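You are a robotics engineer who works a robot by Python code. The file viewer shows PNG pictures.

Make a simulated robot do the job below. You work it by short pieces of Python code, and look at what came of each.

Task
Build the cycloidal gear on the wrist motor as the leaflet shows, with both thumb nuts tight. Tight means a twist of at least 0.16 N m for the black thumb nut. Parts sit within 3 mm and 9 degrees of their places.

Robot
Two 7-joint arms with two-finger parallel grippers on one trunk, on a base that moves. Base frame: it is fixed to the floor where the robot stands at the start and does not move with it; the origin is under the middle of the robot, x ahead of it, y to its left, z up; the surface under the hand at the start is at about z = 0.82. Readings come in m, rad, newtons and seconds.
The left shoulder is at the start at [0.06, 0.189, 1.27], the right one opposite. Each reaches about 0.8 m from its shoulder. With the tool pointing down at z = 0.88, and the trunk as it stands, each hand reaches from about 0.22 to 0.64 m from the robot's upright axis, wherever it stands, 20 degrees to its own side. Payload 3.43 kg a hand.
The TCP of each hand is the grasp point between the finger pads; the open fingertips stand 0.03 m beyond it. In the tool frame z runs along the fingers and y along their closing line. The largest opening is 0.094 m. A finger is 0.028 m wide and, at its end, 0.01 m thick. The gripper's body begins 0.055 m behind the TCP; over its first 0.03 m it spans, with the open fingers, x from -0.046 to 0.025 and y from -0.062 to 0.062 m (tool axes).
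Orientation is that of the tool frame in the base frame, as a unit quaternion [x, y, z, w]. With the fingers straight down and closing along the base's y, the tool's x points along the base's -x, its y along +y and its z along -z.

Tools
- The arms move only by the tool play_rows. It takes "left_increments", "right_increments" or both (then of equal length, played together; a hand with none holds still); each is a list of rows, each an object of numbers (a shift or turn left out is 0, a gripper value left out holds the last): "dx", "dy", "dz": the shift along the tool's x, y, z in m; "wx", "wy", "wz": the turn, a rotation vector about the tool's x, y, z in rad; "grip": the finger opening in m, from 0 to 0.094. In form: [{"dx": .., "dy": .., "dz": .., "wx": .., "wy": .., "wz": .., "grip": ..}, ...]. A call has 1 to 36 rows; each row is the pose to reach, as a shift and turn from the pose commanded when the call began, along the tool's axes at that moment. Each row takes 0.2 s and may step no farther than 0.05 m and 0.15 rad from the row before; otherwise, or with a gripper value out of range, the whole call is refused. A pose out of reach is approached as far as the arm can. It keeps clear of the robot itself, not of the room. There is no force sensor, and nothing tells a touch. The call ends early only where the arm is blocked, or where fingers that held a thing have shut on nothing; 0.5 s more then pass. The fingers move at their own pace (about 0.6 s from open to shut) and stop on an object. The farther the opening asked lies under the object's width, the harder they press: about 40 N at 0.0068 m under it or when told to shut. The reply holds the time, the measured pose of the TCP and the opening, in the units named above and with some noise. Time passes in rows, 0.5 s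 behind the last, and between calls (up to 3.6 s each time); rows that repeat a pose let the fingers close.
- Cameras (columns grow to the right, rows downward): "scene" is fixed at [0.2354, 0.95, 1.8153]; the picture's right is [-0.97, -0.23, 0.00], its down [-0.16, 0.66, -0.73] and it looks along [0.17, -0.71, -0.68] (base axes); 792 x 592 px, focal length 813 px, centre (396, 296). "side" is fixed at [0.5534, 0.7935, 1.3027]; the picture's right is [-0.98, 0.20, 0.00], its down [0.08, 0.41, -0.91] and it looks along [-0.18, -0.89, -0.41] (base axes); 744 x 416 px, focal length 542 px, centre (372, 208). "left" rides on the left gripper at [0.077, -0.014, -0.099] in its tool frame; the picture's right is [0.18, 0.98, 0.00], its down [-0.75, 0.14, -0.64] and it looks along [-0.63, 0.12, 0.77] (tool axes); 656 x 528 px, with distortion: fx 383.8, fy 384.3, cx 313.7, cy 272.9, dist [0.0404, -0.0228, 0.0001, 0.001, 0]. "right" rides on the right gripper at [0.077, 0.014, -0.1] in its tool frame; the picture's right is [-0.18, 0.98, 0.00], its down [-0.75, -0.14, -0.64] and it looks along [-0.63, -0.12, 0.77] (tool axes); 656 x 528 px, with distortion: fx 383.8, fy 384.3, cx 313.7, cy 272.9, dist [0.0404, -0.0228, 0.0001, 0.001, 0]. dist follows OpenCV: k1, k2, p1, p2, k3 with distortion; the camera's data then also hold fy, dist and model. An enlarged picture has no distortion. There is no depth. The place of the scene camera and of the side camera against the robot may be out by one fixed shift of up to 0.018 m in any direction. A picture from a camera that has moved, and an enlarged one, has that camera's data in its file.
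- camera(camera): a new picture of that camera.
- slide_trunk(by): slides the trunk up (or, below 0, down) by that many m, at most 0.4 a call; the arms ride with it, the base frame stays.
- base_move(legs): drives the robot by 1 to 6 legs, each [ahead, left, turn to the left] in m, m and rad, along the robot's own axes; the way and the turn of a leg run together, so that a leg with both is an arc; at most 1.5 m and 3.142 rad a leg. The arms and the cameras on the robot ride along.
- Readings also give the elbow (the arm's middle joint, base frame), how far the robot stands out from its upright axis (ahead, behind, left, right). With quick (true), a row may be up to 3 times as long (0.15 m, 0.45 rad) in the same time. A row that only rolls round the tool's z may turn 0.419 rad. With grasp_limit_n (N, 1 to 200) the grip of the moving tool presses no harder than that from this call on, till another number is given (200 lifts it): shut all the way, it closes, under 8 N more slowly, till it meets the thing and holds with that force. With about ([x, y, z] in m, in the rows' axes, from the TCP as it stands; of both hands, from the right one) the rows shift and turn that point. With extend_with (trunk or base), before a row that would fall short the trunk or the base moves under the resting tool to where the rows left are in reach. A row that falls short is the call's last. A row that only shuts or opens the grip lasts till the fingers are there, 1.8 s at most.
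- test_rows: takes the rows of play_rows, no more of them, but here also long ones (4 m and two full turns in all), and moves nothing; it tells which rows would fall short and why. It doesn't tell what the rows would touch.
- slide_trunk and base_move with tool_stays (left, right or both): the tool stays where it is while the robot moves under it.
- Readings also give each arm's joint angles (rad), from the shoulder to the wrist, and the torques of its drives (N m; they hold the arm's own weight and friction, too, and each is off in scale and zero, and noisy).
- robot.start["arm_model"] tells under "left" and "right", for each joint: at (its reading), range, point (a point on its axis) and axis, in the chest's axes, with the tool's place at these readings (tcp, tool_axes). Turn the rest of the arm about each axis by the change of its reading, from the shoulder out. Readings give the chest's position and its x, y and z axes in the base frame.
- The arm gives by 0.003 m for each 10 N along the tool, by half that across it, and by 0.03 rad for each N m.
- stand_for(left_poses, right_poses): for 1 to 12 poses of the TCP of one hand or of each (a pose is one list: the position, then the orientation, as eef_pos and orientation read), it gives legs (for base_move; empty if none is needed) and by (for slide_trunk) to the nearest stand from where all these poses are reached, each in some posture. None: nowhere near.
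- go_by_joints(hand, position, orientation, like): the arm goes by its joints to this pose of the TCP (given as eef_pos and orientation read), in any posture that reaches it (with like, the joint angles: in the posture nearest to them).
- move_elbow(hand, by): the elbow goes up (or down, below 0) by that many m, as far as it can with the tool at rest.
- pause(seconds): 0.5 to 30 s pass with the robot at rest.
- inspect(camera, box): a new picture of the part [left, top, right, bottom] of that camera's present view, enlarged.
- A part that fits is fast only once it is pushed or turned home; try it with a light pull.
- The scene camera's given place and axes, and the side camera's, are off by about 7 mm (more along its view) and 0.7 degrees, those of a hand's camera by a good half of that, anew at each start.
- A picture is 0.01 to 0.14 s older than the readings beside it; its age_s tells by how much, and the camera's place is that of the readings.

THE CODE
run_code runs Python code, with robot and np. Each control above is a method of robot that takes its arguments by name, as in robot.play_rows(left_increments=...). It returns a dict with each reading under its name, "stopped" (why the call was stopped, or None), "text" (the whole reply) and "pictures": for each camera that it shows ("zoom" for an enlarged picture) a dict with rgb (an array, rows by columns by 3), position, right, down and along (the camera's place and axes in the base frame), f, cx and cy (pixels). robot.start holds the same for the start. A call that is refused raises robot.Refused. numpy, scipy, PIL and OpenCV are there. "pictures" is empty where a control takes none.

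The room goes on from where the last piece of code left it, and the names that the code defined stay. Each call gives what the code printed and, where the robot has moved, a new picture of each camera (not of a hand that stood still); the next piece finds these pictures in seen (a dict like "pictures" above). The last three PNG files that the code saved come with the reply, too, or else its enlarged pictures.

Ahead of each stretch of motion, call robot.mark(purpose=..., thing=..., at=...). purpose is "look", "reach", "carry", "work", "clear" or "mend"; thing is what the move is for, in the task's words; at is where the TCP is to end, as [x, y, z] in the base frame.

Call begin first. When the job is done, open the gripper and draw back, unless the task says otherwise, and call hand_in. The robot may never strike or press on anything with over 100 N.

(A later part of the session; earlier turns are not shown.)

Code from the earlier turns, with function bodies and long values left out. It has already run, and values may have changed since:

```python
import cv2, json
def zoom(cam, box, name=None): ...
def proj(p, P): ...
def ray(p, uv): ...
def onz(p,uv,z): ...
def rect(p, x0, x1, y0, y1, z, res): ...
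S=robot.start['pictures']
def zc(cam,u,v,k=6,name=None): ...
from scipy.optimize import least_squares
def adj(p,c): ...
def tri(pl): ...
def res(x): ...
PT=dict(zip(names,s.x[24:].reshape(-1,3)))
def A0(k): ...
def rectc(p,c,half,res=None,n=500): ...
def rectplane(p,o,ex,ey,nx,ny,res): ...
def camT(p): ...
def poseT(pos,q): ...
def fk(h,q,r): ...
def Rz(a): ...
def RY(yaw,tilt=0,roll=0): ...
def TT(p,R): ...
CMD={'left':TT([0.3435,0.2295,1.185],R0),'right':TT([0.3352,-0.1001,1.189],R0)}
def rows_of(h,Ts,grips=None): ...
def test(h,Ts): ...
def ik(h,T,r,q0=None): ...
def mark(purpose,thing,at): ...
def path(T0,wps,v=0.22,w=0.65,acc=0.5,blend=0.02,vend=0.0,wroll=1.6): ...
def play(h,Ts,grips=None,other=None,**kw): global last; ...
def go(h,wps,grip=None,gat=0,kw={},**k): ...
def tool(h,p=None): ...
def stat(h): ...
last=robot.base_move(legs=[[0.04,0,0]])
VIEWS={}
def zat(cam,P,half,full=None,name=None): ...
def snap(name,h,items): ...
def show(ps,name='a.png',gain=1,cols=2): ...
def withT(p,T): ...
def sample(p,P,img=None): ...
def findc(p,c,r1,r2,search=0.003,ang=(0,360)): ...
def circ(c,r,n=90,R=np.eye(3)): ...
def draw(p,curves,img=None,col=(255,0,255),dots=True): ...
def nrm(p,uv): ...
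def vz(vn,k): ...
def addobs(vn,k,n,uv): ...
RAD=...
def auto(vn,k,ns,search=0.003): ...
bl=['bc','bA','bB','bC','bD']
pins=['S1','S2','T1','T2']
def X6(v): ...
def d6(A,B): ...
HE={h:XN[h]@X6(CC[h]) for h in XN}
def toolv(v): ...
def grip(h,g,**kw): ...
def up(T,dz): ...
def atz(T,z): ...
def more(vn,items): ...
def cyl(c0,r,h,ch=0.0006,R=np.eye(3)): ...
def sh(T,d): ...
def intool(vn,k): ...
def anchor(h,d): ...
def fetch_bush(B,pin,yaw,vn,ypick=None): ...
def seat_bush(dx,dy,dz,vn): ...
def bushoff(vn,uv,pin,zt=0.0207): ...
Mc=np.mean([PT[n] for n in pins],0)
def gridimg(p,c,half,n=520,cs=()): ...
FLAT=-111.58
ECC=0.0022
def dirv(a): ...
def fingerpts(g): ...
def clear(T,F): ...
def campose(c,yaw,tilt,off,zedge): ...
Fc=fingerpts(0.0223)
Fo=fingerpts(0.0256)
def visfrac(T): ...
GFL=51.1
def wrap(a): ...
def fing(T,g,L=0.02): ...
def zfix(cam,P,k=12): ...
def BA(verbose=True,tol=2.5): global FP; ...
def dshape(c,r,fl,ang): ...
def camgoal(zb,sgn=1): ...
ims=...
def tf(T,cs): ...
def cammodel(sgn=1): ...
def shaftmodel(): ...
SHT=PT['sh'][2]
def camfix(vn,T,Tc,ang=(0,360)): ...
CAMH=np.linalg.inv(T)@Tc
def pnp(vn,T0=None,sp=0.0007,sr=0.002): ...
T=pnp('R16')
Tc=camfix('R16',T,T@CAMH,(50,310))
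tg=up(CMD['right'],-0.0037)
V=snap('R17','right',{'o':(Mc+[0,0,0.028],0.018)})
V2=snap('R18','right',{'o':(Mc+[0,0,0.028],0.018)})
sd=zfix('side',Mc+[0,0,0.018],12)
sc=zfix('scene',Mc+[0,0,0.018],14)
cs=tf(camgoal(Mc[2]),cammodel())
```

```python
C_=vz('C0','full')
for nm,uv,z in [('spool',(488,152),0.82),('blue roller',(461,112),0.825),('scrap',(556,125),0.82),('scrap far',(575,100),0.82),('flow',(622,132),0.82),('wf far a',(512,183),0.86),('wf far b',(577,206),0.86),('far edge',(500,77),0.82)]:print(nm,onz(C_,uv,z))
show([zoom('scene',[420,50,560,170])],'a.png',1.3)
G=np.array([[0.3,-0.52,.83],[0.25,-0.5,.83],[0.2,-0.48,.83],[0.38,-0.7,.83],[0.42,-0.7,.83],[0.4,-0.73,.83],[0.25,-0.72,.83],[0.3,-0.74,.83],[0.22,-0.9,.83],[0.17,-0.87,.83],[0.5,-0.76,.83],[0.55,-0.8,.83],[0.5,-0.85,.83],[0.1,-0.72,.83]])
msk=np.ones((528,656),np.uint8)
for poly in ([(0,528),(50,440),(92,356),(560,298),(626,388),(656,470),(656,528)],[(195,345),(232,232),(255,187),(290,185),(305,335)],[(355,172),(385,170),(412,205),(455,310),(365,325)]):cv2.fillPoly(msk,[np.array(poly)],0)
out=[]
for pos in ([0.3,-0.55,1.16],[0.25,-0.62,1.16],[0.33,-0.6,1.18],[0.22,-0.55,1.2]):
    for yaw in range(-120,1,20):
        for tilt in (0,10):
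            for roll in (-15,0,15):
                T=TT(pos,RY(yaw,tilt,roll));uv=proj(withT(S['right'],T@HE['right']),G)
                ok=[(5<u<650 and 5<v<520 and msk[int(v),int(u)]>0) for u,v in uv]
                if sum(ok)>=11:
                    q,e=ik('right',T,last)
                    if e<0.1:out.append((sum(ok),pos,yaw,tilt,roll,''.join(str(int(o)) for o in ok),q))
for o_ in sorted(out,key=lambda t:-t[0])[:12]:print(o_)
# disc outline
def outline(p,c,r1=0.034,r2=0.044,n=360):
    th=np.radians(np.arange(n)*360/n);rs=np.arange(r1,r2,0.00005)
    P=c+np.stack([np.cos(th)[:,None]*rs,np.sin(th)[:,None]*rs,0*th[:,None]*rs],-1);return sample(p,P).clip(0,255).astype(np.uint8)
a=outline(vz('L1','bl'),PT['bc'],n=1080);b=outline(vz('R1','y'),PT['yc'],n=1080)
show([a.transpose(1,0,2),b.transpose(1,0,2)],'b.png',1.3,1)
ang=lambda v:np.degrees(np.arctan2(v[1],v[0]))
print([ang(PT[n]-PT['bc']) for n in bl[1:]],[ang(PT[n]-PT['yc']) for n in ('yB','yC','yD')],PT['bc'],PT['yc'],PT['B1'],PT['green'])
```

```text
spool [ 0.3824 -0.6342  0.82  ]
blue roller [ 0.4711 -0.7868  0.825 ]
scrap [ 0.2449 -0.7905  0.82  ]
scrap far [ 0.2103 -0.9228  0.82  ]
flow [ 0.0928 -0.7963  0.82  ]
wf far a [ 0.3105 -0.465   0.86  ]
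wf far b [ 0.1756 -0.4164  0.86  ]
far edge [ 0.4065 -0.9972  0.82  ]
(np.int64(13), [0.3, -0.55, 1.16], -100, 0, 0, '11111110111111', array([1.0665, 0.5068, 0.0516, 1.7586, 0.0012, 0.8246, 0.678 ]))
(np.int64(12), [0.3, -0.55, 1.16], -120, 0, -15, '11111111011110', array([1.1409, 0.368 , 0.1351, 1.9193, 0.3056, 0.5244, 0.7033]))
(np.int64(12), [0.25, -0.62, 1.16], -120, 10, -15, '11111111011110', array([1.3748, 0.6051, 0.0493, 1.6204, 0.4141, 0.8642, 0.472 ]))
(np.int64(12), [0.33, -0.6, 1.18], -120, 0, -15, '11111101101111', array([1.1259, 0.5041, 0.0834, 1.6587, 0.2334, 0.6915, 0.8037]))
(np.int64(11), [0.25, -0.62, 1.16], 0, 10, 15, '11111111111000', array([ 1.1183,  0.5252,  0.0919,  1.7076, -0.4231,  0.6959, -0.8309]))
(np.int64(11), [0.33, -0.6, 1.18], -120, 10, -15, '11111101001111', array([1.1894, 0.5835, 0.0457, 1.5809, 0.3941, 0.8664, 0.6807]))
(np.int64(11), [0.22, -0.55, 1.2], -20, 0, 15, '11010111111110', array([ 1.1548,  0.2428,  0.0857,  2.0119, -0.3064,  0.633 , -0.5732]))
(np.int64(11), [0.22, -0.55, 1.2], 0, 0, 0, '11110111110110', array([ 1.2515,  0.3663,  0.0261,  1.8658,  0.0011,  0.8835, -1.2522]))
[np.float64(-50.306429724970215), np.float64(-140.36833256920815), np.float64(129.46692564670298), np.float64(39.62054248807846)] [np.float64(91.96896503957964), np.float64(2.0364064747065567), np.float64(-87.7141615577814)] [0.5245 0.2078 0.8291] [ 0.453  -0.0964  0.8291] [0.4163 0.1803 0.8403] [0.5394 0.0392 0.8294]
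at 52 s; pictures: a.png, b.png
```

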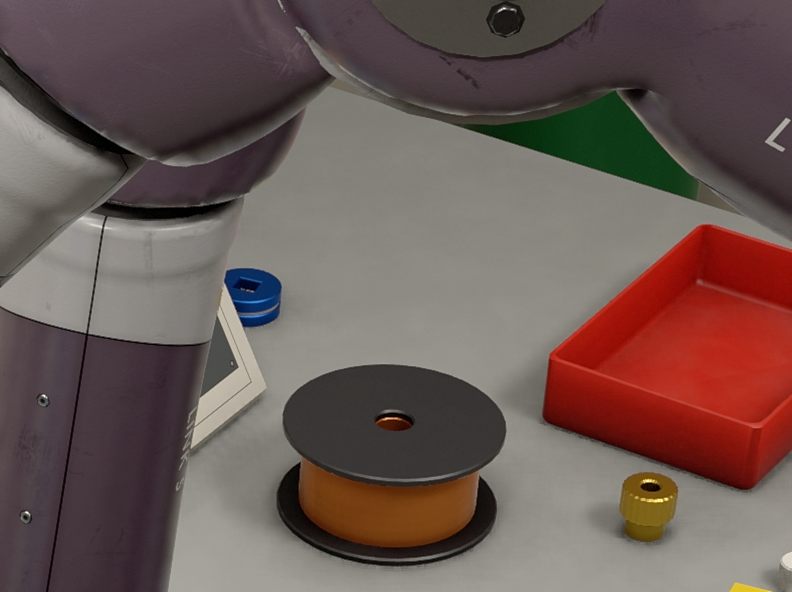

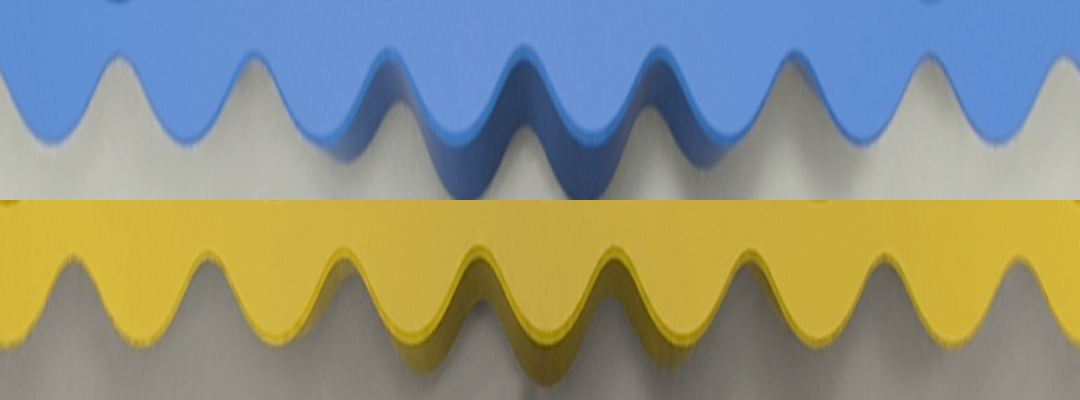

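```python
look=TT([0.3,-0.55,1.16],RY(-100))
a=up(CMD['right'],0.06)
Ts=path(CMD['right'],[a,TT([0.41,-0.27,1.08],RY(-90,20)),look],blend=0.03,v=0.23)
print(len(Ts),test('right',Ts),[round(clear(T,Fo).min()*1000,1) for T in Ts[:6]])
mark('look','second black thumb nut',look[:3,3])
play('right',Ts);print(last['right_joint angles'])
```

```text
19 every row is in reach [np.float64(6.5), np.float64(25.1), np.float64(48.2), np.float64(72.2), np.float64(93.4), np.float64(114.8)]
[1.073, 0.473, 0.115, 1.726, 0.005, 0.829, 0.668]
at 57 s; pictures: scene, right, side
```

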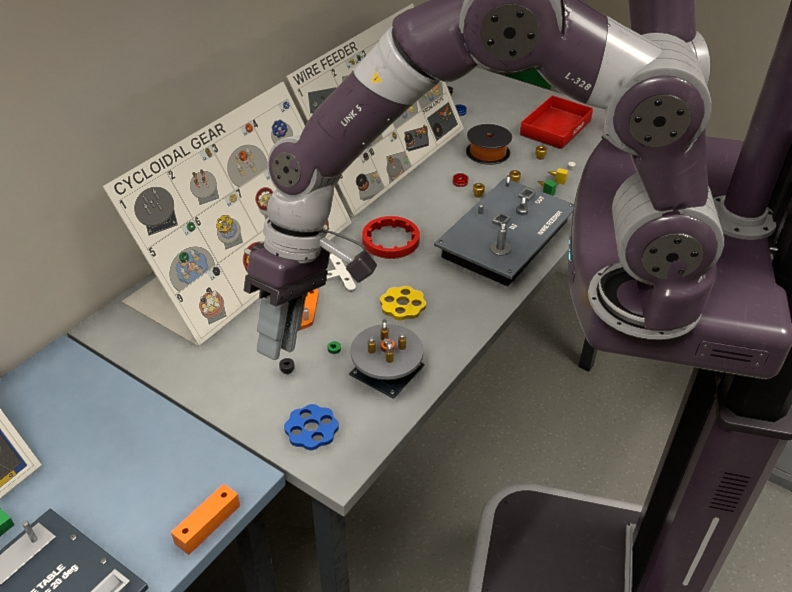

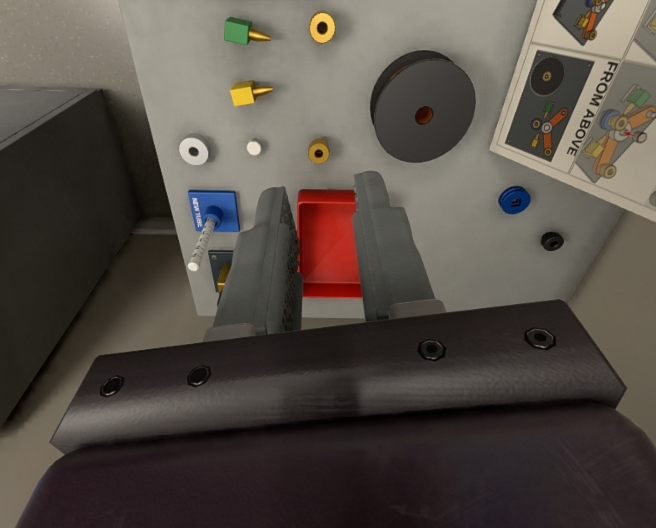

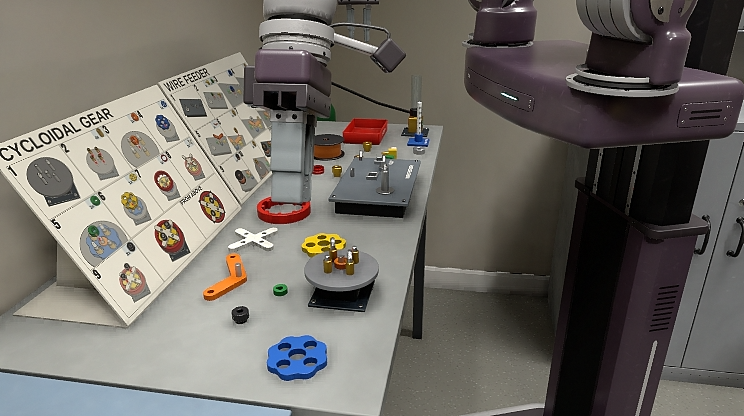

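```python
V=snap('R19','right',{});p=vz('R19','full')
PT['nut2']=onz(p,(553,243),0.8376);print(PT['nut2'])
for nm,uv in [('leaflet corner',(490,150)),('wall a',(622,218)),('wall b',(570,296)),('end',(330,317)),('front far',(197,315)),('front near',(120,0)),('roller',(515,200))]:print(nm,onz(p,uv,0.82))
more('R19',{'n':(PT['nut2'],0.04),'w':(PT['nut2']+[0,0.06,0],0.15)})
show([V['z']['n'],V['z']['w']],'b.png',1.3)
tg=TT([*PT['bc'][:2],0.8535],RY(39.6+45-90))
mark('reach','blue disc',tg[:3,3])
go('left',[up(tg,0.07),tg],grip=0.094,blend=0.04)
stat('left')
V=snap('L20','left',{'d':(PT['bc'],0.045)})
V['T']=CMD['left']@HE['left']
show([auto('L20','d',bl)],'a.png')
T=pnp('L20',sp=0.002,sr=0.004)
```

```text
[ 0.5169 -0.8707  0.8376]
leaflet corner [ 0.4535 -0.7174  0.82  ]
wall a [ 0.6082 -0.8749  0.82  ]
wall b [ 0.551  -1.0043  0.82  ]
end [ 0.1845 -0.9207  0.82  ]
front far [-0.0209 -0.8395  0.82  ]
front near [ 0.1376 -0.4457  0.82  ]
roller [ 0.4785 -0.7974  0.82  ]
left cmd [0.5245 0.2078 0.8535] cam [0.5243 0.2088 0.8531] read [0.524, 0.2087, 0.8535] dmm [-0.1605  0.9791 -0.4012] drot [ 0.0057 -0.0035  0.0005] grip 0.0939 tq [0.05, -9.96, -6.84, -2.41, 0.07, -0.1, -0.02]
L20 bc [ 0.7402 -1.2052]
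L20 bA [ 0.7836 -1.2153]
L20 bB [ 0.8298 -1.1643]
L20 bC [ 0.7122 -1.2107]
L20 bD [ 0.5892 -1.2165]
pnp [-0.8386  1.0816  0.0374  4.454  -3.2568  0.0743] res [ 0.2 -0.   0.3 -0.3 -0.4 -0.3  0.1  0.2 -0.1  0.4]
at 60 s; pictures: scene, left, side, b.png, a.png
```

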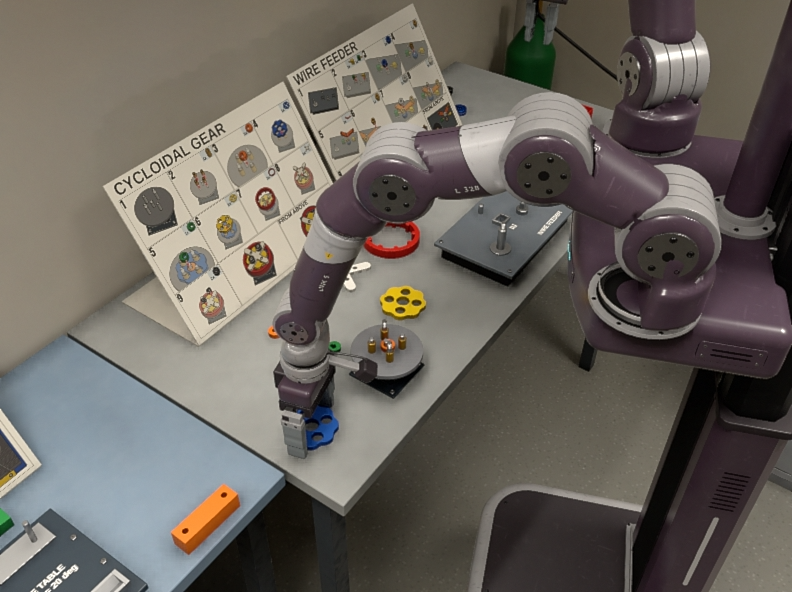

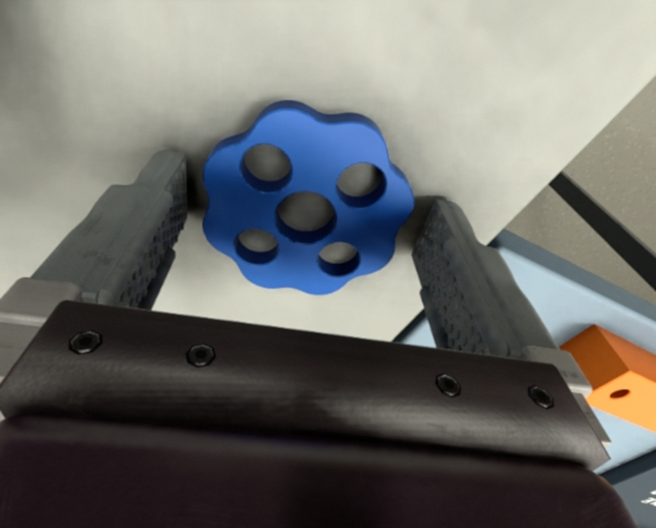

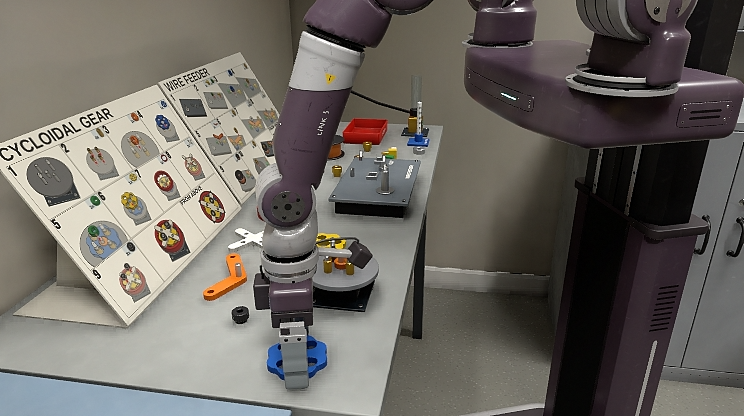

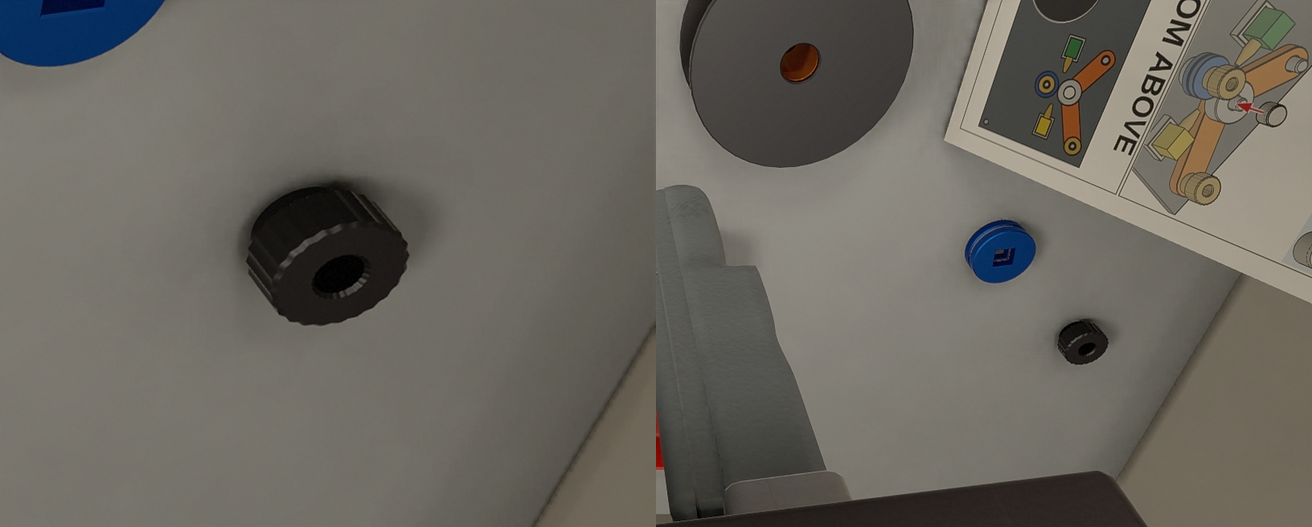

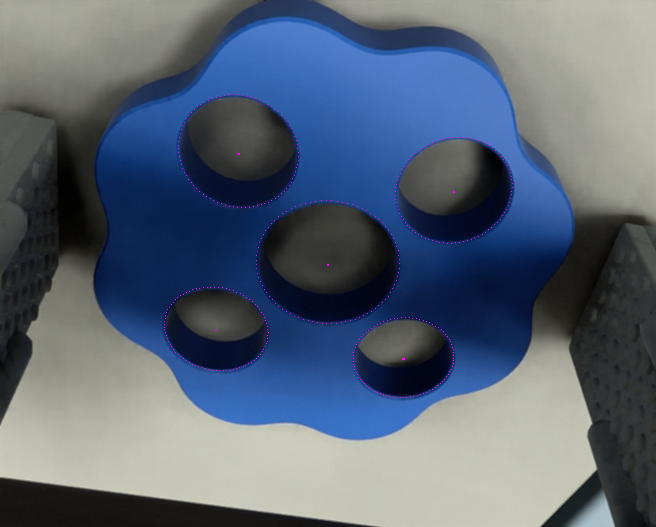

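```python
CMD['left']=T.copy()
tg=TT([*PT['bc'][:2],0.852],RY(-5.4))
play('left',[tg,tg],[0.086,0.0],grasp_limit_n=25)
stat('left')
HOLES=np.array([[0,0,0]]+[0.0245*dirv(a) for a in(0,90,180,270)])
def fitdisc(vn,k,Td,which=range(5),sp=(0.002,0.002,0.0004,0.004,0.004,0.05),search=0.002):
    p=vz(vn,k);U=[];cs=[]
    for i in which:
        c=(Td@np.r_[HOLES[i],1])[:3];r=(0.0118,0.0126) if i==0 else(0.009,0.0097)
        c=findc(p,c,*r,search=search);U.append(proj(p,c));cs.append(circ(c,np.mean(r)))
    U=np.array(U);H=HOLES[list(which)]
    def f(x):
        D=Td@X6(x);return np.r_[((proj(p,H@D[:3,:3].T+D[:3,3])-U)/0.4).ravel(),x/sp]
    s=least_squares(f,np.zeros(6),x_scale=0.001,loss='soft_l1');print('disc',s.x*1000,np.round(s.fun[:-6],1))
    return Td@X6(s.x),draw(p,cs)
V=snap('L21','left',{'d':(PT['bc'],0.04)});V['T']=CMD['left']@HE['left']
Td,im=fitdisc('L21','d',TT(PT['bc'],Rz(39.6)))
DH=np.linalg.inv(CMD['left'])@Td
PA=ang(PT['S2']-PT['S1'])
def discgoal(zb,sgn): return TT((Mc+sgn*ECC*dirv(FLAT))*[1,1,0]+[0,0,zb+0.0097],Rz(PA))
hv=discgoal(PT['T1'][2]+0.004,1)@np.linalg.inv(DH)
mark('carry','blue disc',hv[:3,3])
go('left',[atz(CMD['left'],hv[2,3]+0.012),up(hv,0.012),hv],blend=0.035,v=0.18)
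stat('left')
V=snap('L22','left',{'d':((hv@DH)[:3,3],0.04)});V['T']=CMD['left']@HE['left']
sd=zfix('side',Mc+[0,0,0.035],7)
show([V['z']['d'],sd],'a.png',1.3)
```

```text
left cmd [0.5245 0.2078 0.852 ] cam [0.5251 0.2082 0.8519] read [0.5254, 0.2072, 0.8526] dmm [ 0.5986  0.3788 -0.0866] drot [0.0023 0.005  0.0009] grip 0.0775 tq [-0.07, -10.55, -7.33, -2.4, 0.02, -0.05, 0.01]
disc [ 0.5066 -0.2885 -0.1998 -5.6998 -2.7352  0.0627] [ 4.2 -0.9  0.2 -0.3  0.3  1.6 -2.1  0.3 -0.5 -0.2]
left cmd [0.4412 0.0617 0.9465] cam [0.4422 0.0625 0.9476] read [0.4413, 0.0634, 0.9468] dmm [1.0247 0.7122 1.1128] drot [-0.0013  0.0061 -0.0021] grip 0.0775 tq [0.18, -8.88, -6.76, -1.74, 0.08, -0.09, -0.04]
at 64 s; pictures: scene, left, side, a.png
```

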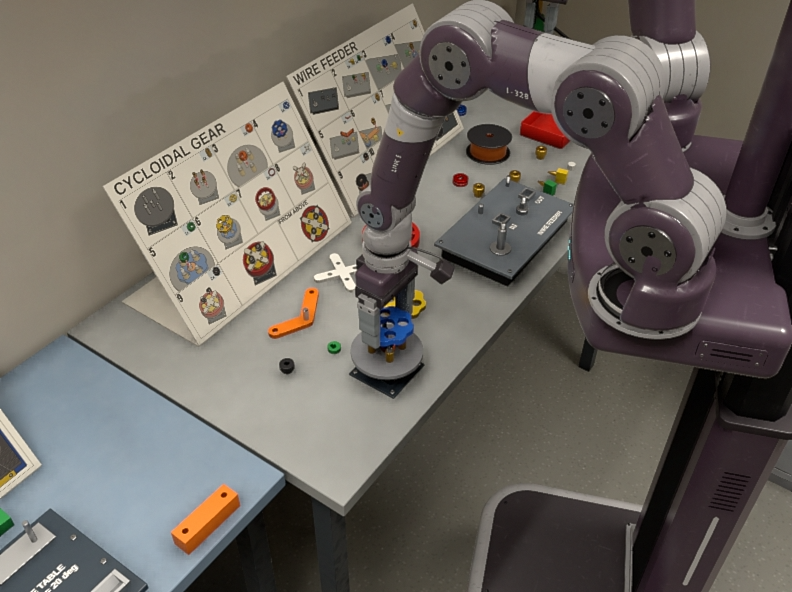

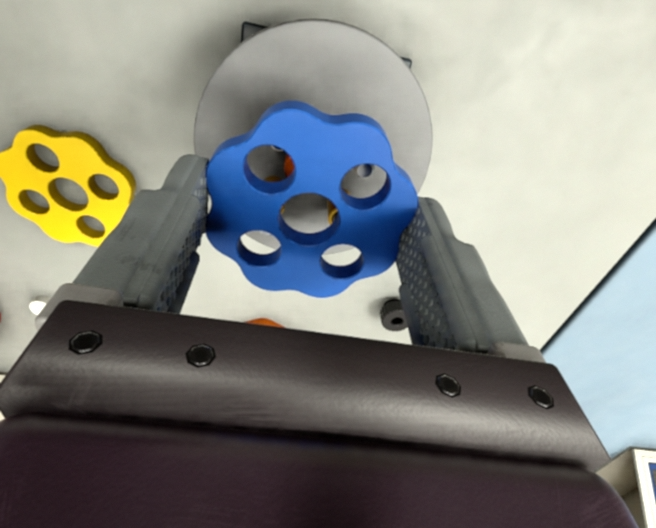

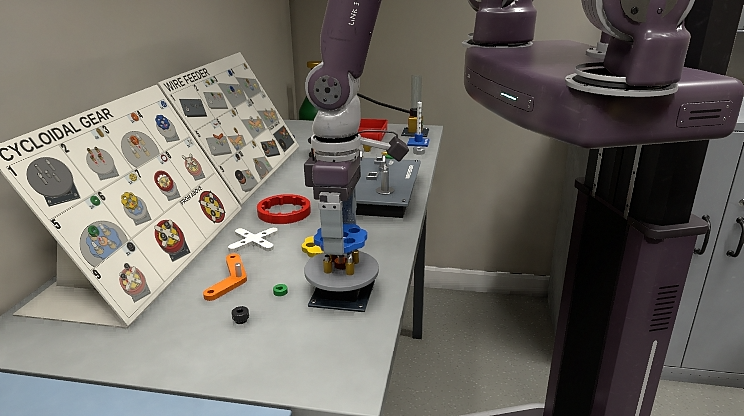

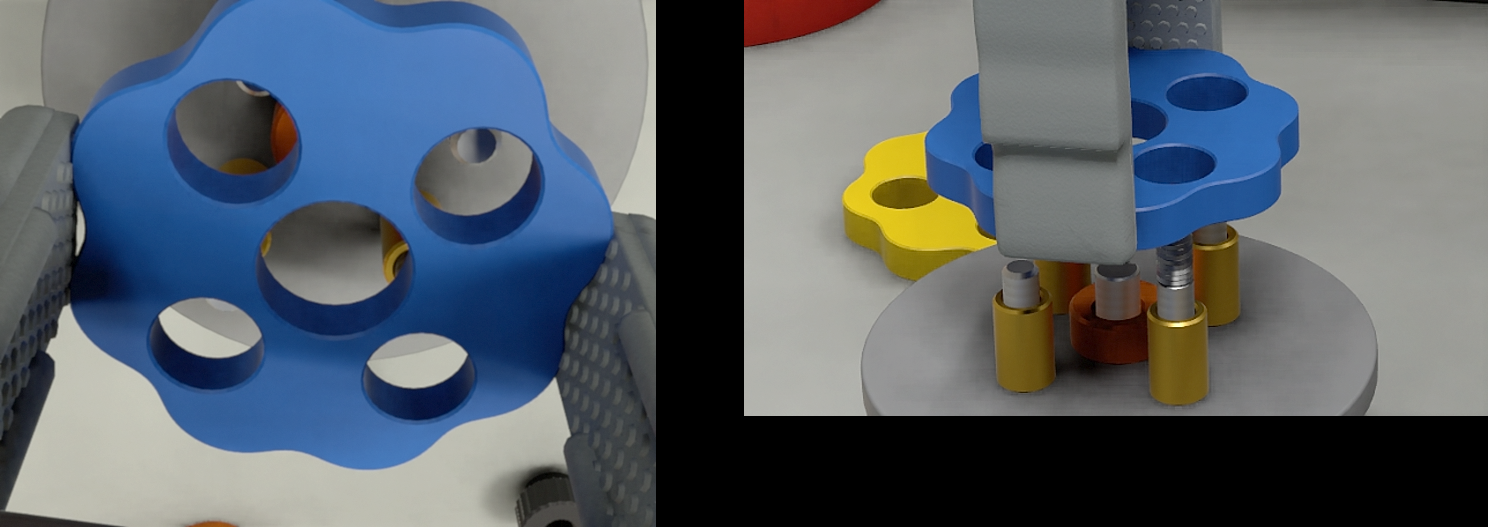

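```python
more('L22',{'y':(PT['yc'],0.045),'n':(PT['nut'],0.02)})
addobs('L22','d','T1',(477,145));auto('L22','y',['yc','yB','yC','yD']);auto('L22','n',['nut'])
T=pnp('L22',sp=0.002,sr=0.004)
Td,im=fitdisc('L22','d',T@DH);DH=np.linalg.inv(T)@Td
print(d6(Td,discgoal(Mc[2],1))*1000)
CMD['left']=T.copy()
tg=discgoal(Mc[2]+0.0203+0.0015,1)@np.linalg.inv(DH)
mark('carry','blue disc',tg[:3,3])
go('left',[atz(tg,T[2,3]-0.005),tg],v=0.035,blend=0.003)
V=snap('L23','left',{'d':((tg@DH)[:3,3],0.04),'y':(PT['yc'],0.045)});V['T']=CMD['left']@HE['left']
im=auto('L23','d',['T1','T2'],0.002);auto('L23','y',['yc','yB','yC','yD'])
T=pnp('L23')
Td=T@DH;print(d6(Td,discgoal(Mc[2],1))*1000)
def discmodel(ph):
    th=np.radians(np.arange(360));r=0.03915+0.00225*np.cos(8*(th-np.radians(ph)))-0.0003*(np.cos(16*(th-np.radians(ph)))-1)
    O=np.stack([r*np.cos(th),r*np.sin(th),0*th],-1)
    return [circ(h,0.0122 if i==0 else 0.0094) for i,h in enumerate(HOLES)]+[O-[0,0,0.0005],O-[0,0,0.0092]]
sd=zfix('side',Mc+[0,0,0.025],8)
cs=tf(Td,discmodel(22.5))
show([draw(vz('L23','d'),cs[:5],im),draw(sd,cs)],'a.png',1.3)
```

```text
L22 yc [-0.0506  0.1827]
L22 yB [-0.1303  0.0325]
L22 yC [-0.1671  0.0418]
L22 yD [-0.1037  0.1741]
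L22 nut [ 0.0817 -0.2777]
pnp [ 0.6379  0.5476  0.7036 -0.6377  5.3302 -1.2102] res [-0.1  0.2 -1.1 -0.6  0.  -0.1  0.4  0.4  0.6  0.1  0.1 -0.1]
disc [-0.0259  0.027   0.0726 -0.7027 -2.3027  1.3314] [ 0.1 -0.7 -0.3  0.   0.5 -0.  -0.2  0.8 -0.  -0.1]
[ 0.4806  0.5469 45.2345 -0.3649  2.9382  0.1212]
L23 T1 [1.2732 0.9248]
L23 T2 [1.0615 0.7705]
L23 yc [-0.0586  1.8934]
L23 yB [0.0197 1.6661]
L23 yC [-0.2437  1.9688]
L23 yD [-0.1712  2.0683]
pnp [-0.9882 -0.7908 -0.3178 -5.6939 -5.0708  1.8253] res [-0.1 -0.2  0.2 -0.7 -0.4  0.   0.3  0.3 -0.3  0.5  0.1 -0.1]
[-0.8713 -0.9213 21.4846 -5.6939 -5.0708  1.8253]
at 66 s; pictures: scene, left, side, a.png
```

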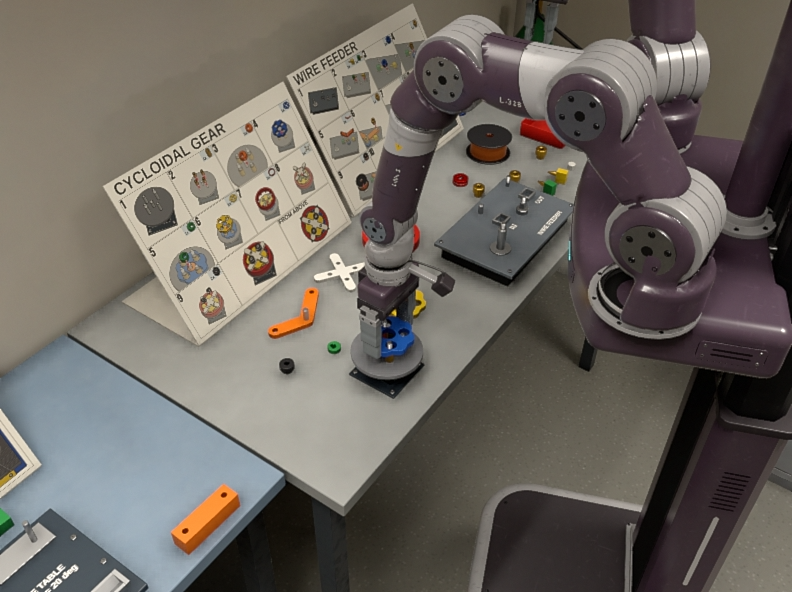

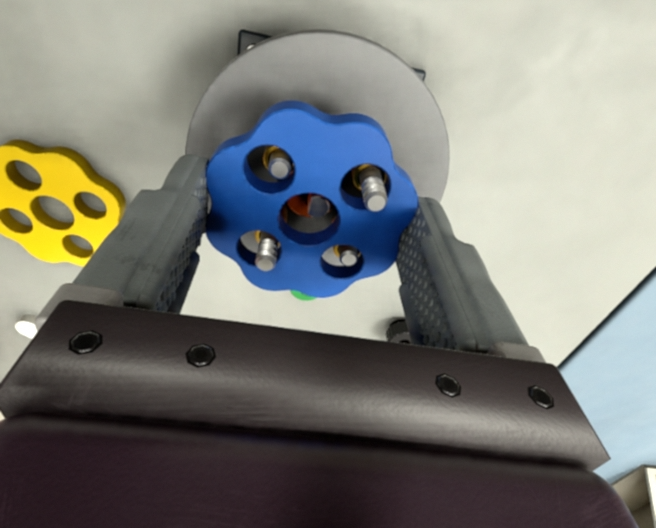

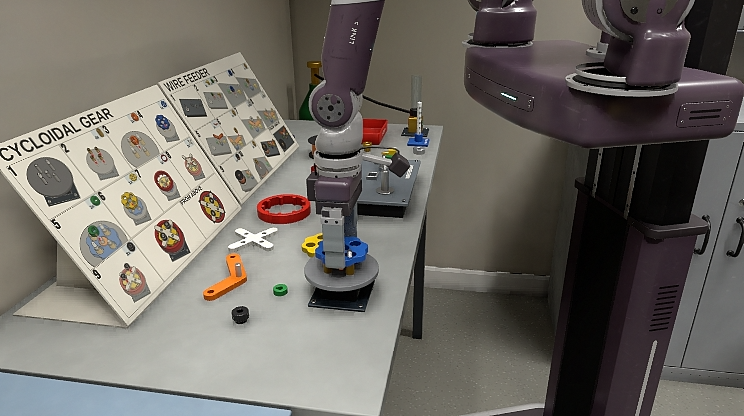

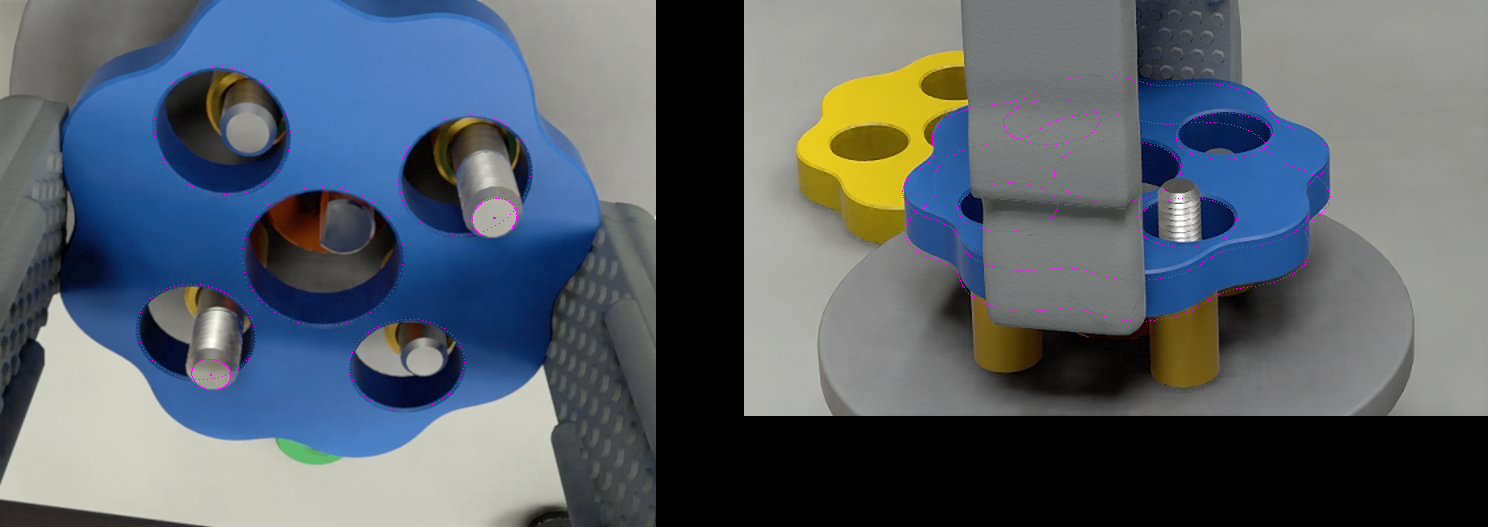

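```python
a=sh(CMD['left'],[0.0008,0.0009,-0.0003]);b=up(a,-0.0218)
mark('carry','blue disc',b[:3,3])
play('left',[a]+path(a,[b],v=0.02))
stat('left')
V=snap('L24','left',{'d':((b@DH)[:3,3]+[0,0,0.01],0.04),'y':(PT['yc'],0.045)});V['T']=sh(T,b[:3,3]-tg[:3,3])@HE['left']
im=auto('L24','d',pins,0.002);auto('L24','y',['yc','yB','yC'])
T=pnp('L24',sh(T,b[:3,3]-tg[:3,3]),sp=0.002,sr=0.004)
Td,_=fitdisc('L24','d',T@DH,which=[0,3],search=0.001);print(d6(Td,discgoal(Mc[2],1))*1000)
sd=zfix('side',Mc+[0,0,0.015],8)
cs=tf(discgoal(Mc[2],1),discmodel(22.5))
show([draw(vz('L24','d'),cs[:5],im),draw(sd,cs)],'a.png',1.3)
```

```text
left cmd [0.4421 0.0626 0.9017] cam [0.4413 0.0611 0.9021] read [0.4415, 0.0624, 0.9017] dmm [-0.7915 -1.5031  0.4235] drot [-0.0044 -0.0059  0.0006] grip 0.0775 tq [-0.3, -8.83, -6.46, -1.84, -0.05, -0.1, 0.04]
L24 S1 [-0.7026 -0.115 ]
L24 S2 [-1.4053 -0.1402]
L24 T1 [-1.1197 -0.2539]
L24 T2 [-1.2884  0.0035]
L24 yc [-1.0571  0.3001]
L24 yB [-1.0557  0.1639]
L24 yC [-1.1646  0.2741]
pnp [-0.4019 -0.5646  0.4163 -4.5721 -6.7265  2.1682] res [-0.2 -2.8 -0.6  0.9 -0.2  0.3  0.9  0.3 -0.4  0.2  0.5 -0.   0.2  0.1]
disc [ 0.2202  0.1738  0.0642  0.0018 -0.1985 18.3256] [-0.1 -0.1  0.1  0.1]
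[ 0.6852  0.4787  0.1834 -4.5528 -6.8658 20.4944]
at 67 s; pictures: scene, left, side, a.png
```

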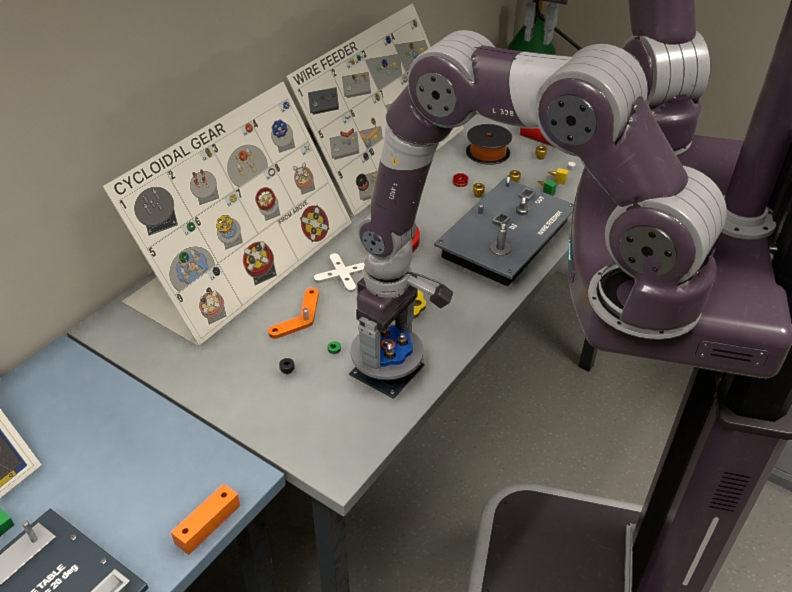

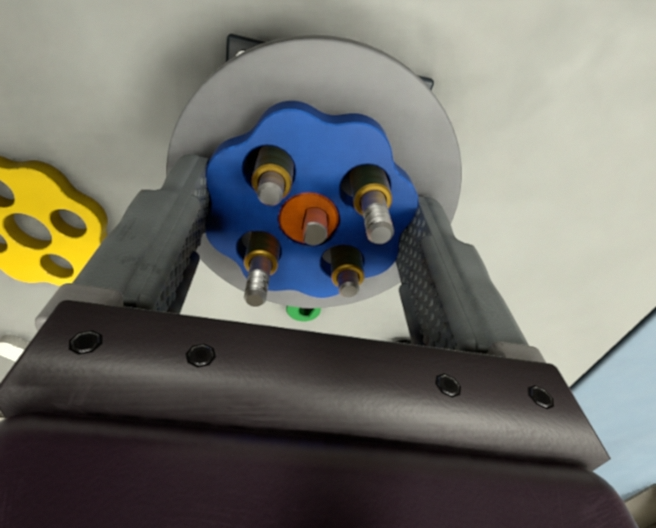

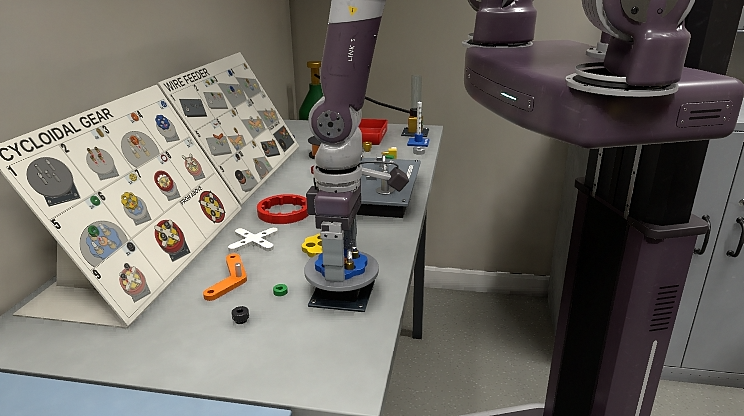

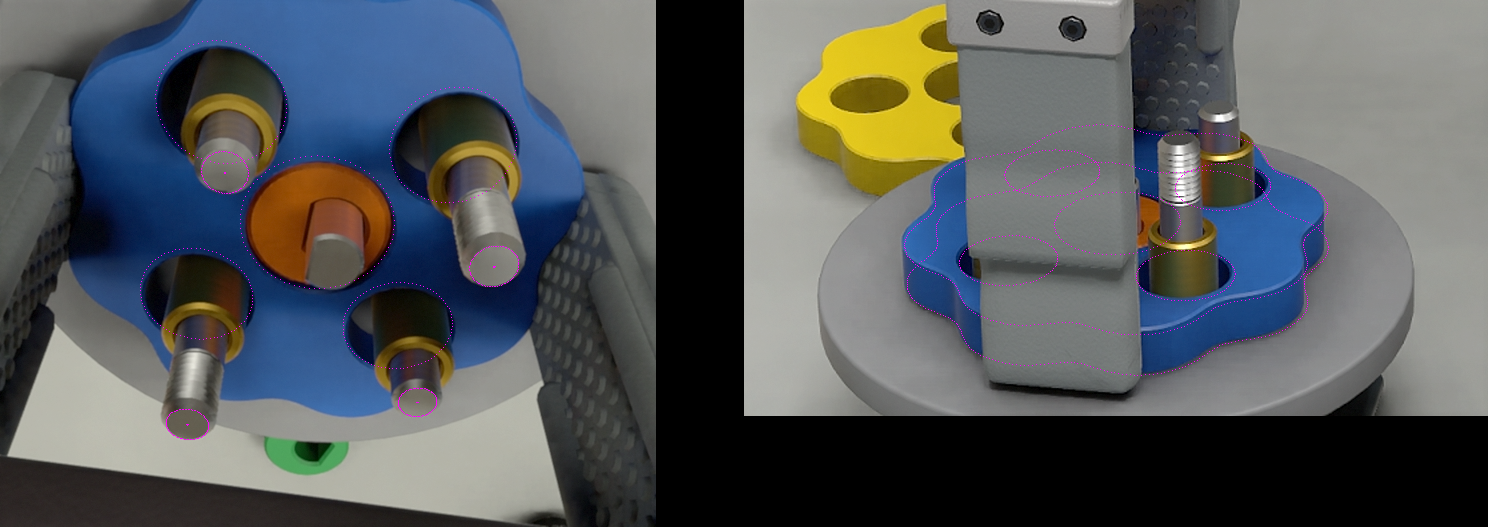

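```python
def handpts(g):
    P=[]
    def box(x0,x1,y0,y1,z0,z1,st=0.004):
        X,Y,Z=[np.linspace(a,b,max(2,int(abs(b-a)/st)+1)) for a,b in((x0,x1),(y0,y1),(z0,z1))]
        P.append(np.stack(np.meshgrid(X,Y,Z),-1).reshape(-1,3))
    for s in(-1,1):
        box(-0.014,0.014,s*g/2,s*(g/2+0.0125),0.008,0.03,0.002);box(-0.015,0.015,s*g/2,s*(g/2+0.02),-0.055,0.008,0.003)
    box(-0.025,0.025,-0.048,0.048,-0.14,-0.055);box(-0.048,-0.025,-0.035,0.035,-0.13,-0.06)
    box(0.06,0.115,-0.04,0.04,-0.14,-0.09,0.01)
    return np.vstack(P)
def clearM(T,H):
    W=H@T[:3,:3].T+T[:3,3];r=np.linalg.norm(W[:,:2]-Mc[:2],axis=1)
    return min(np.maximum(r-0.059,W[:,2]-Mc[2]).min(),clear(T,H).min())
YPL=85;ypick=wrap(YPL+GFL-FLAT);print(ypick)
hov=campose(PT['green'],ypick,40,0.0013,PT['green'][2]+0.018)
a=atz(CMD['left'],0.965)
Ts=path(CMD['left'],[a,TT([0.50,0.04,0.965],RY(-70,12)),atz(hov,0.935),hov],blend=0.025,v=0.18)
g=[0.087 if T[2,3]<0.95 and i<5 else 0.032 for i,T in enumerate(Ts)]
print(len(Ts),test('left',Ts),[round(clearM(T,handpts(x))*1000) for T,x in zip(Ts,g)],clearM(up(hov,-0.022),handpts(0.032)))
```

```text
-112.32
20 every row is in reach [12, 20, 22, 24, 24, 24, 24, 25, 26, 29, 30, 30, 31, 31, 34, 36, 25, 12, 4, 4] 0.004016822335819584
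at 67 s; pictures: scene, side
```

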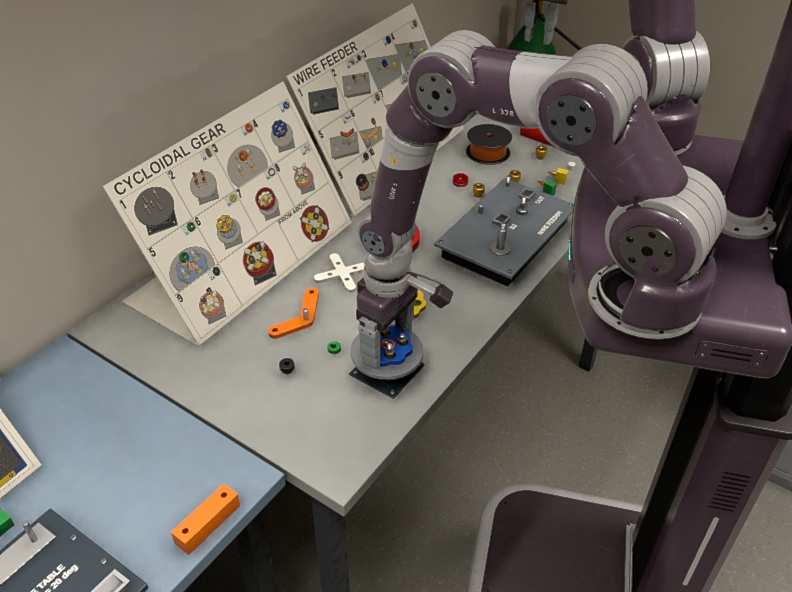

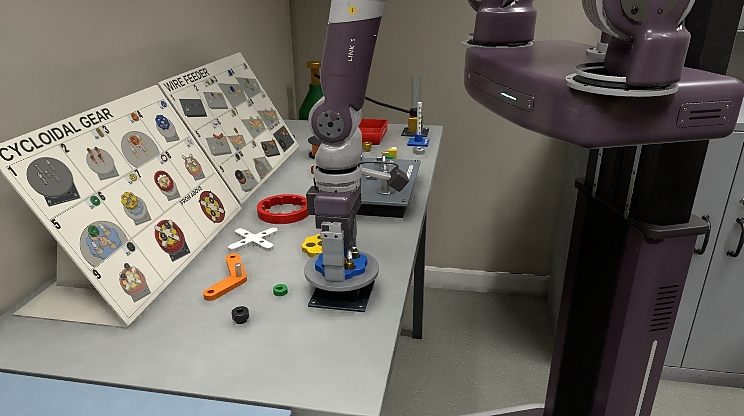

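```python
anchor('left',[-0.0004,-0.0005,0.0004,-0.003,-0.003,0.001])
hov=sh(hov,[0.003,-0.001,0])
a=atz(CMD['left'],0.965)
mark('clear','blue disc',a[:3,3])
grip('left',0.087)
Ts=path(CMD['left'],[a,TT([0.505,0.04,0.965],RY(-70,12)),sh(atz(hov,0.935),[0.003,0,0]),hov],blend=0.025,v=0.18)
g=[0.087 if T[2,3]<0.955 and i<5 else 0.03 for i,T in enumerate(Ts)]
mark('reach','green cam',hov[:3,3])
play('left',Ts,g);stat('left');print(last['left_joint angles'])
V=snap('L25','left',{'o':(PT['green'],0.025),'n':(PT['nut'],0.02)})
sd=zfix('side',PT['green']+[0,0,0.015],10);sc=zfix('scene',PT['green']+[0,0,0.015],14)
im=auto('L25','o',['green'],0.004);im2=auto('L25','n',['nut'],0.004)
T=pnp('L25',sp=0.002,sr=0.004)
cs=fing(T,0.03)+tf(TT(PT['green'],Rz(GFL)),cammodel(-1))
show([draw(vz('L25','o'),cs),im2,draw(sd,cs),draw(sc,cs)],'a.png',1.3)
```

```text
left cmd [0.5387 0.029  0.8783] cam [0.5396 0.0277 0.878 ] read [0.5385, 0.0292, 0.8783] dmm [ 0.895  -1.3171 -0.3079] drot [ 0.0071 -0.0025 -0.0006] grip 0.0299 tq [-0.06, -11.65, -7.24, -2.38, -0.53, 0.5, 0.11]
[-0.627, 1.368, 0.314, 0.923, -0.88, 0.953, -0.654]
L25 green [ 1.2295 -1.0246]
L25 nut [ 1.5877 -1.1916]
pnp [-0.3316 -0.1105 -0.2787  4.0979 -2.1416  2.0646] res [ 0.6  0.3 -0.7 -0.4]
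at 73 s; pictures: scene, left, side, a.png
```

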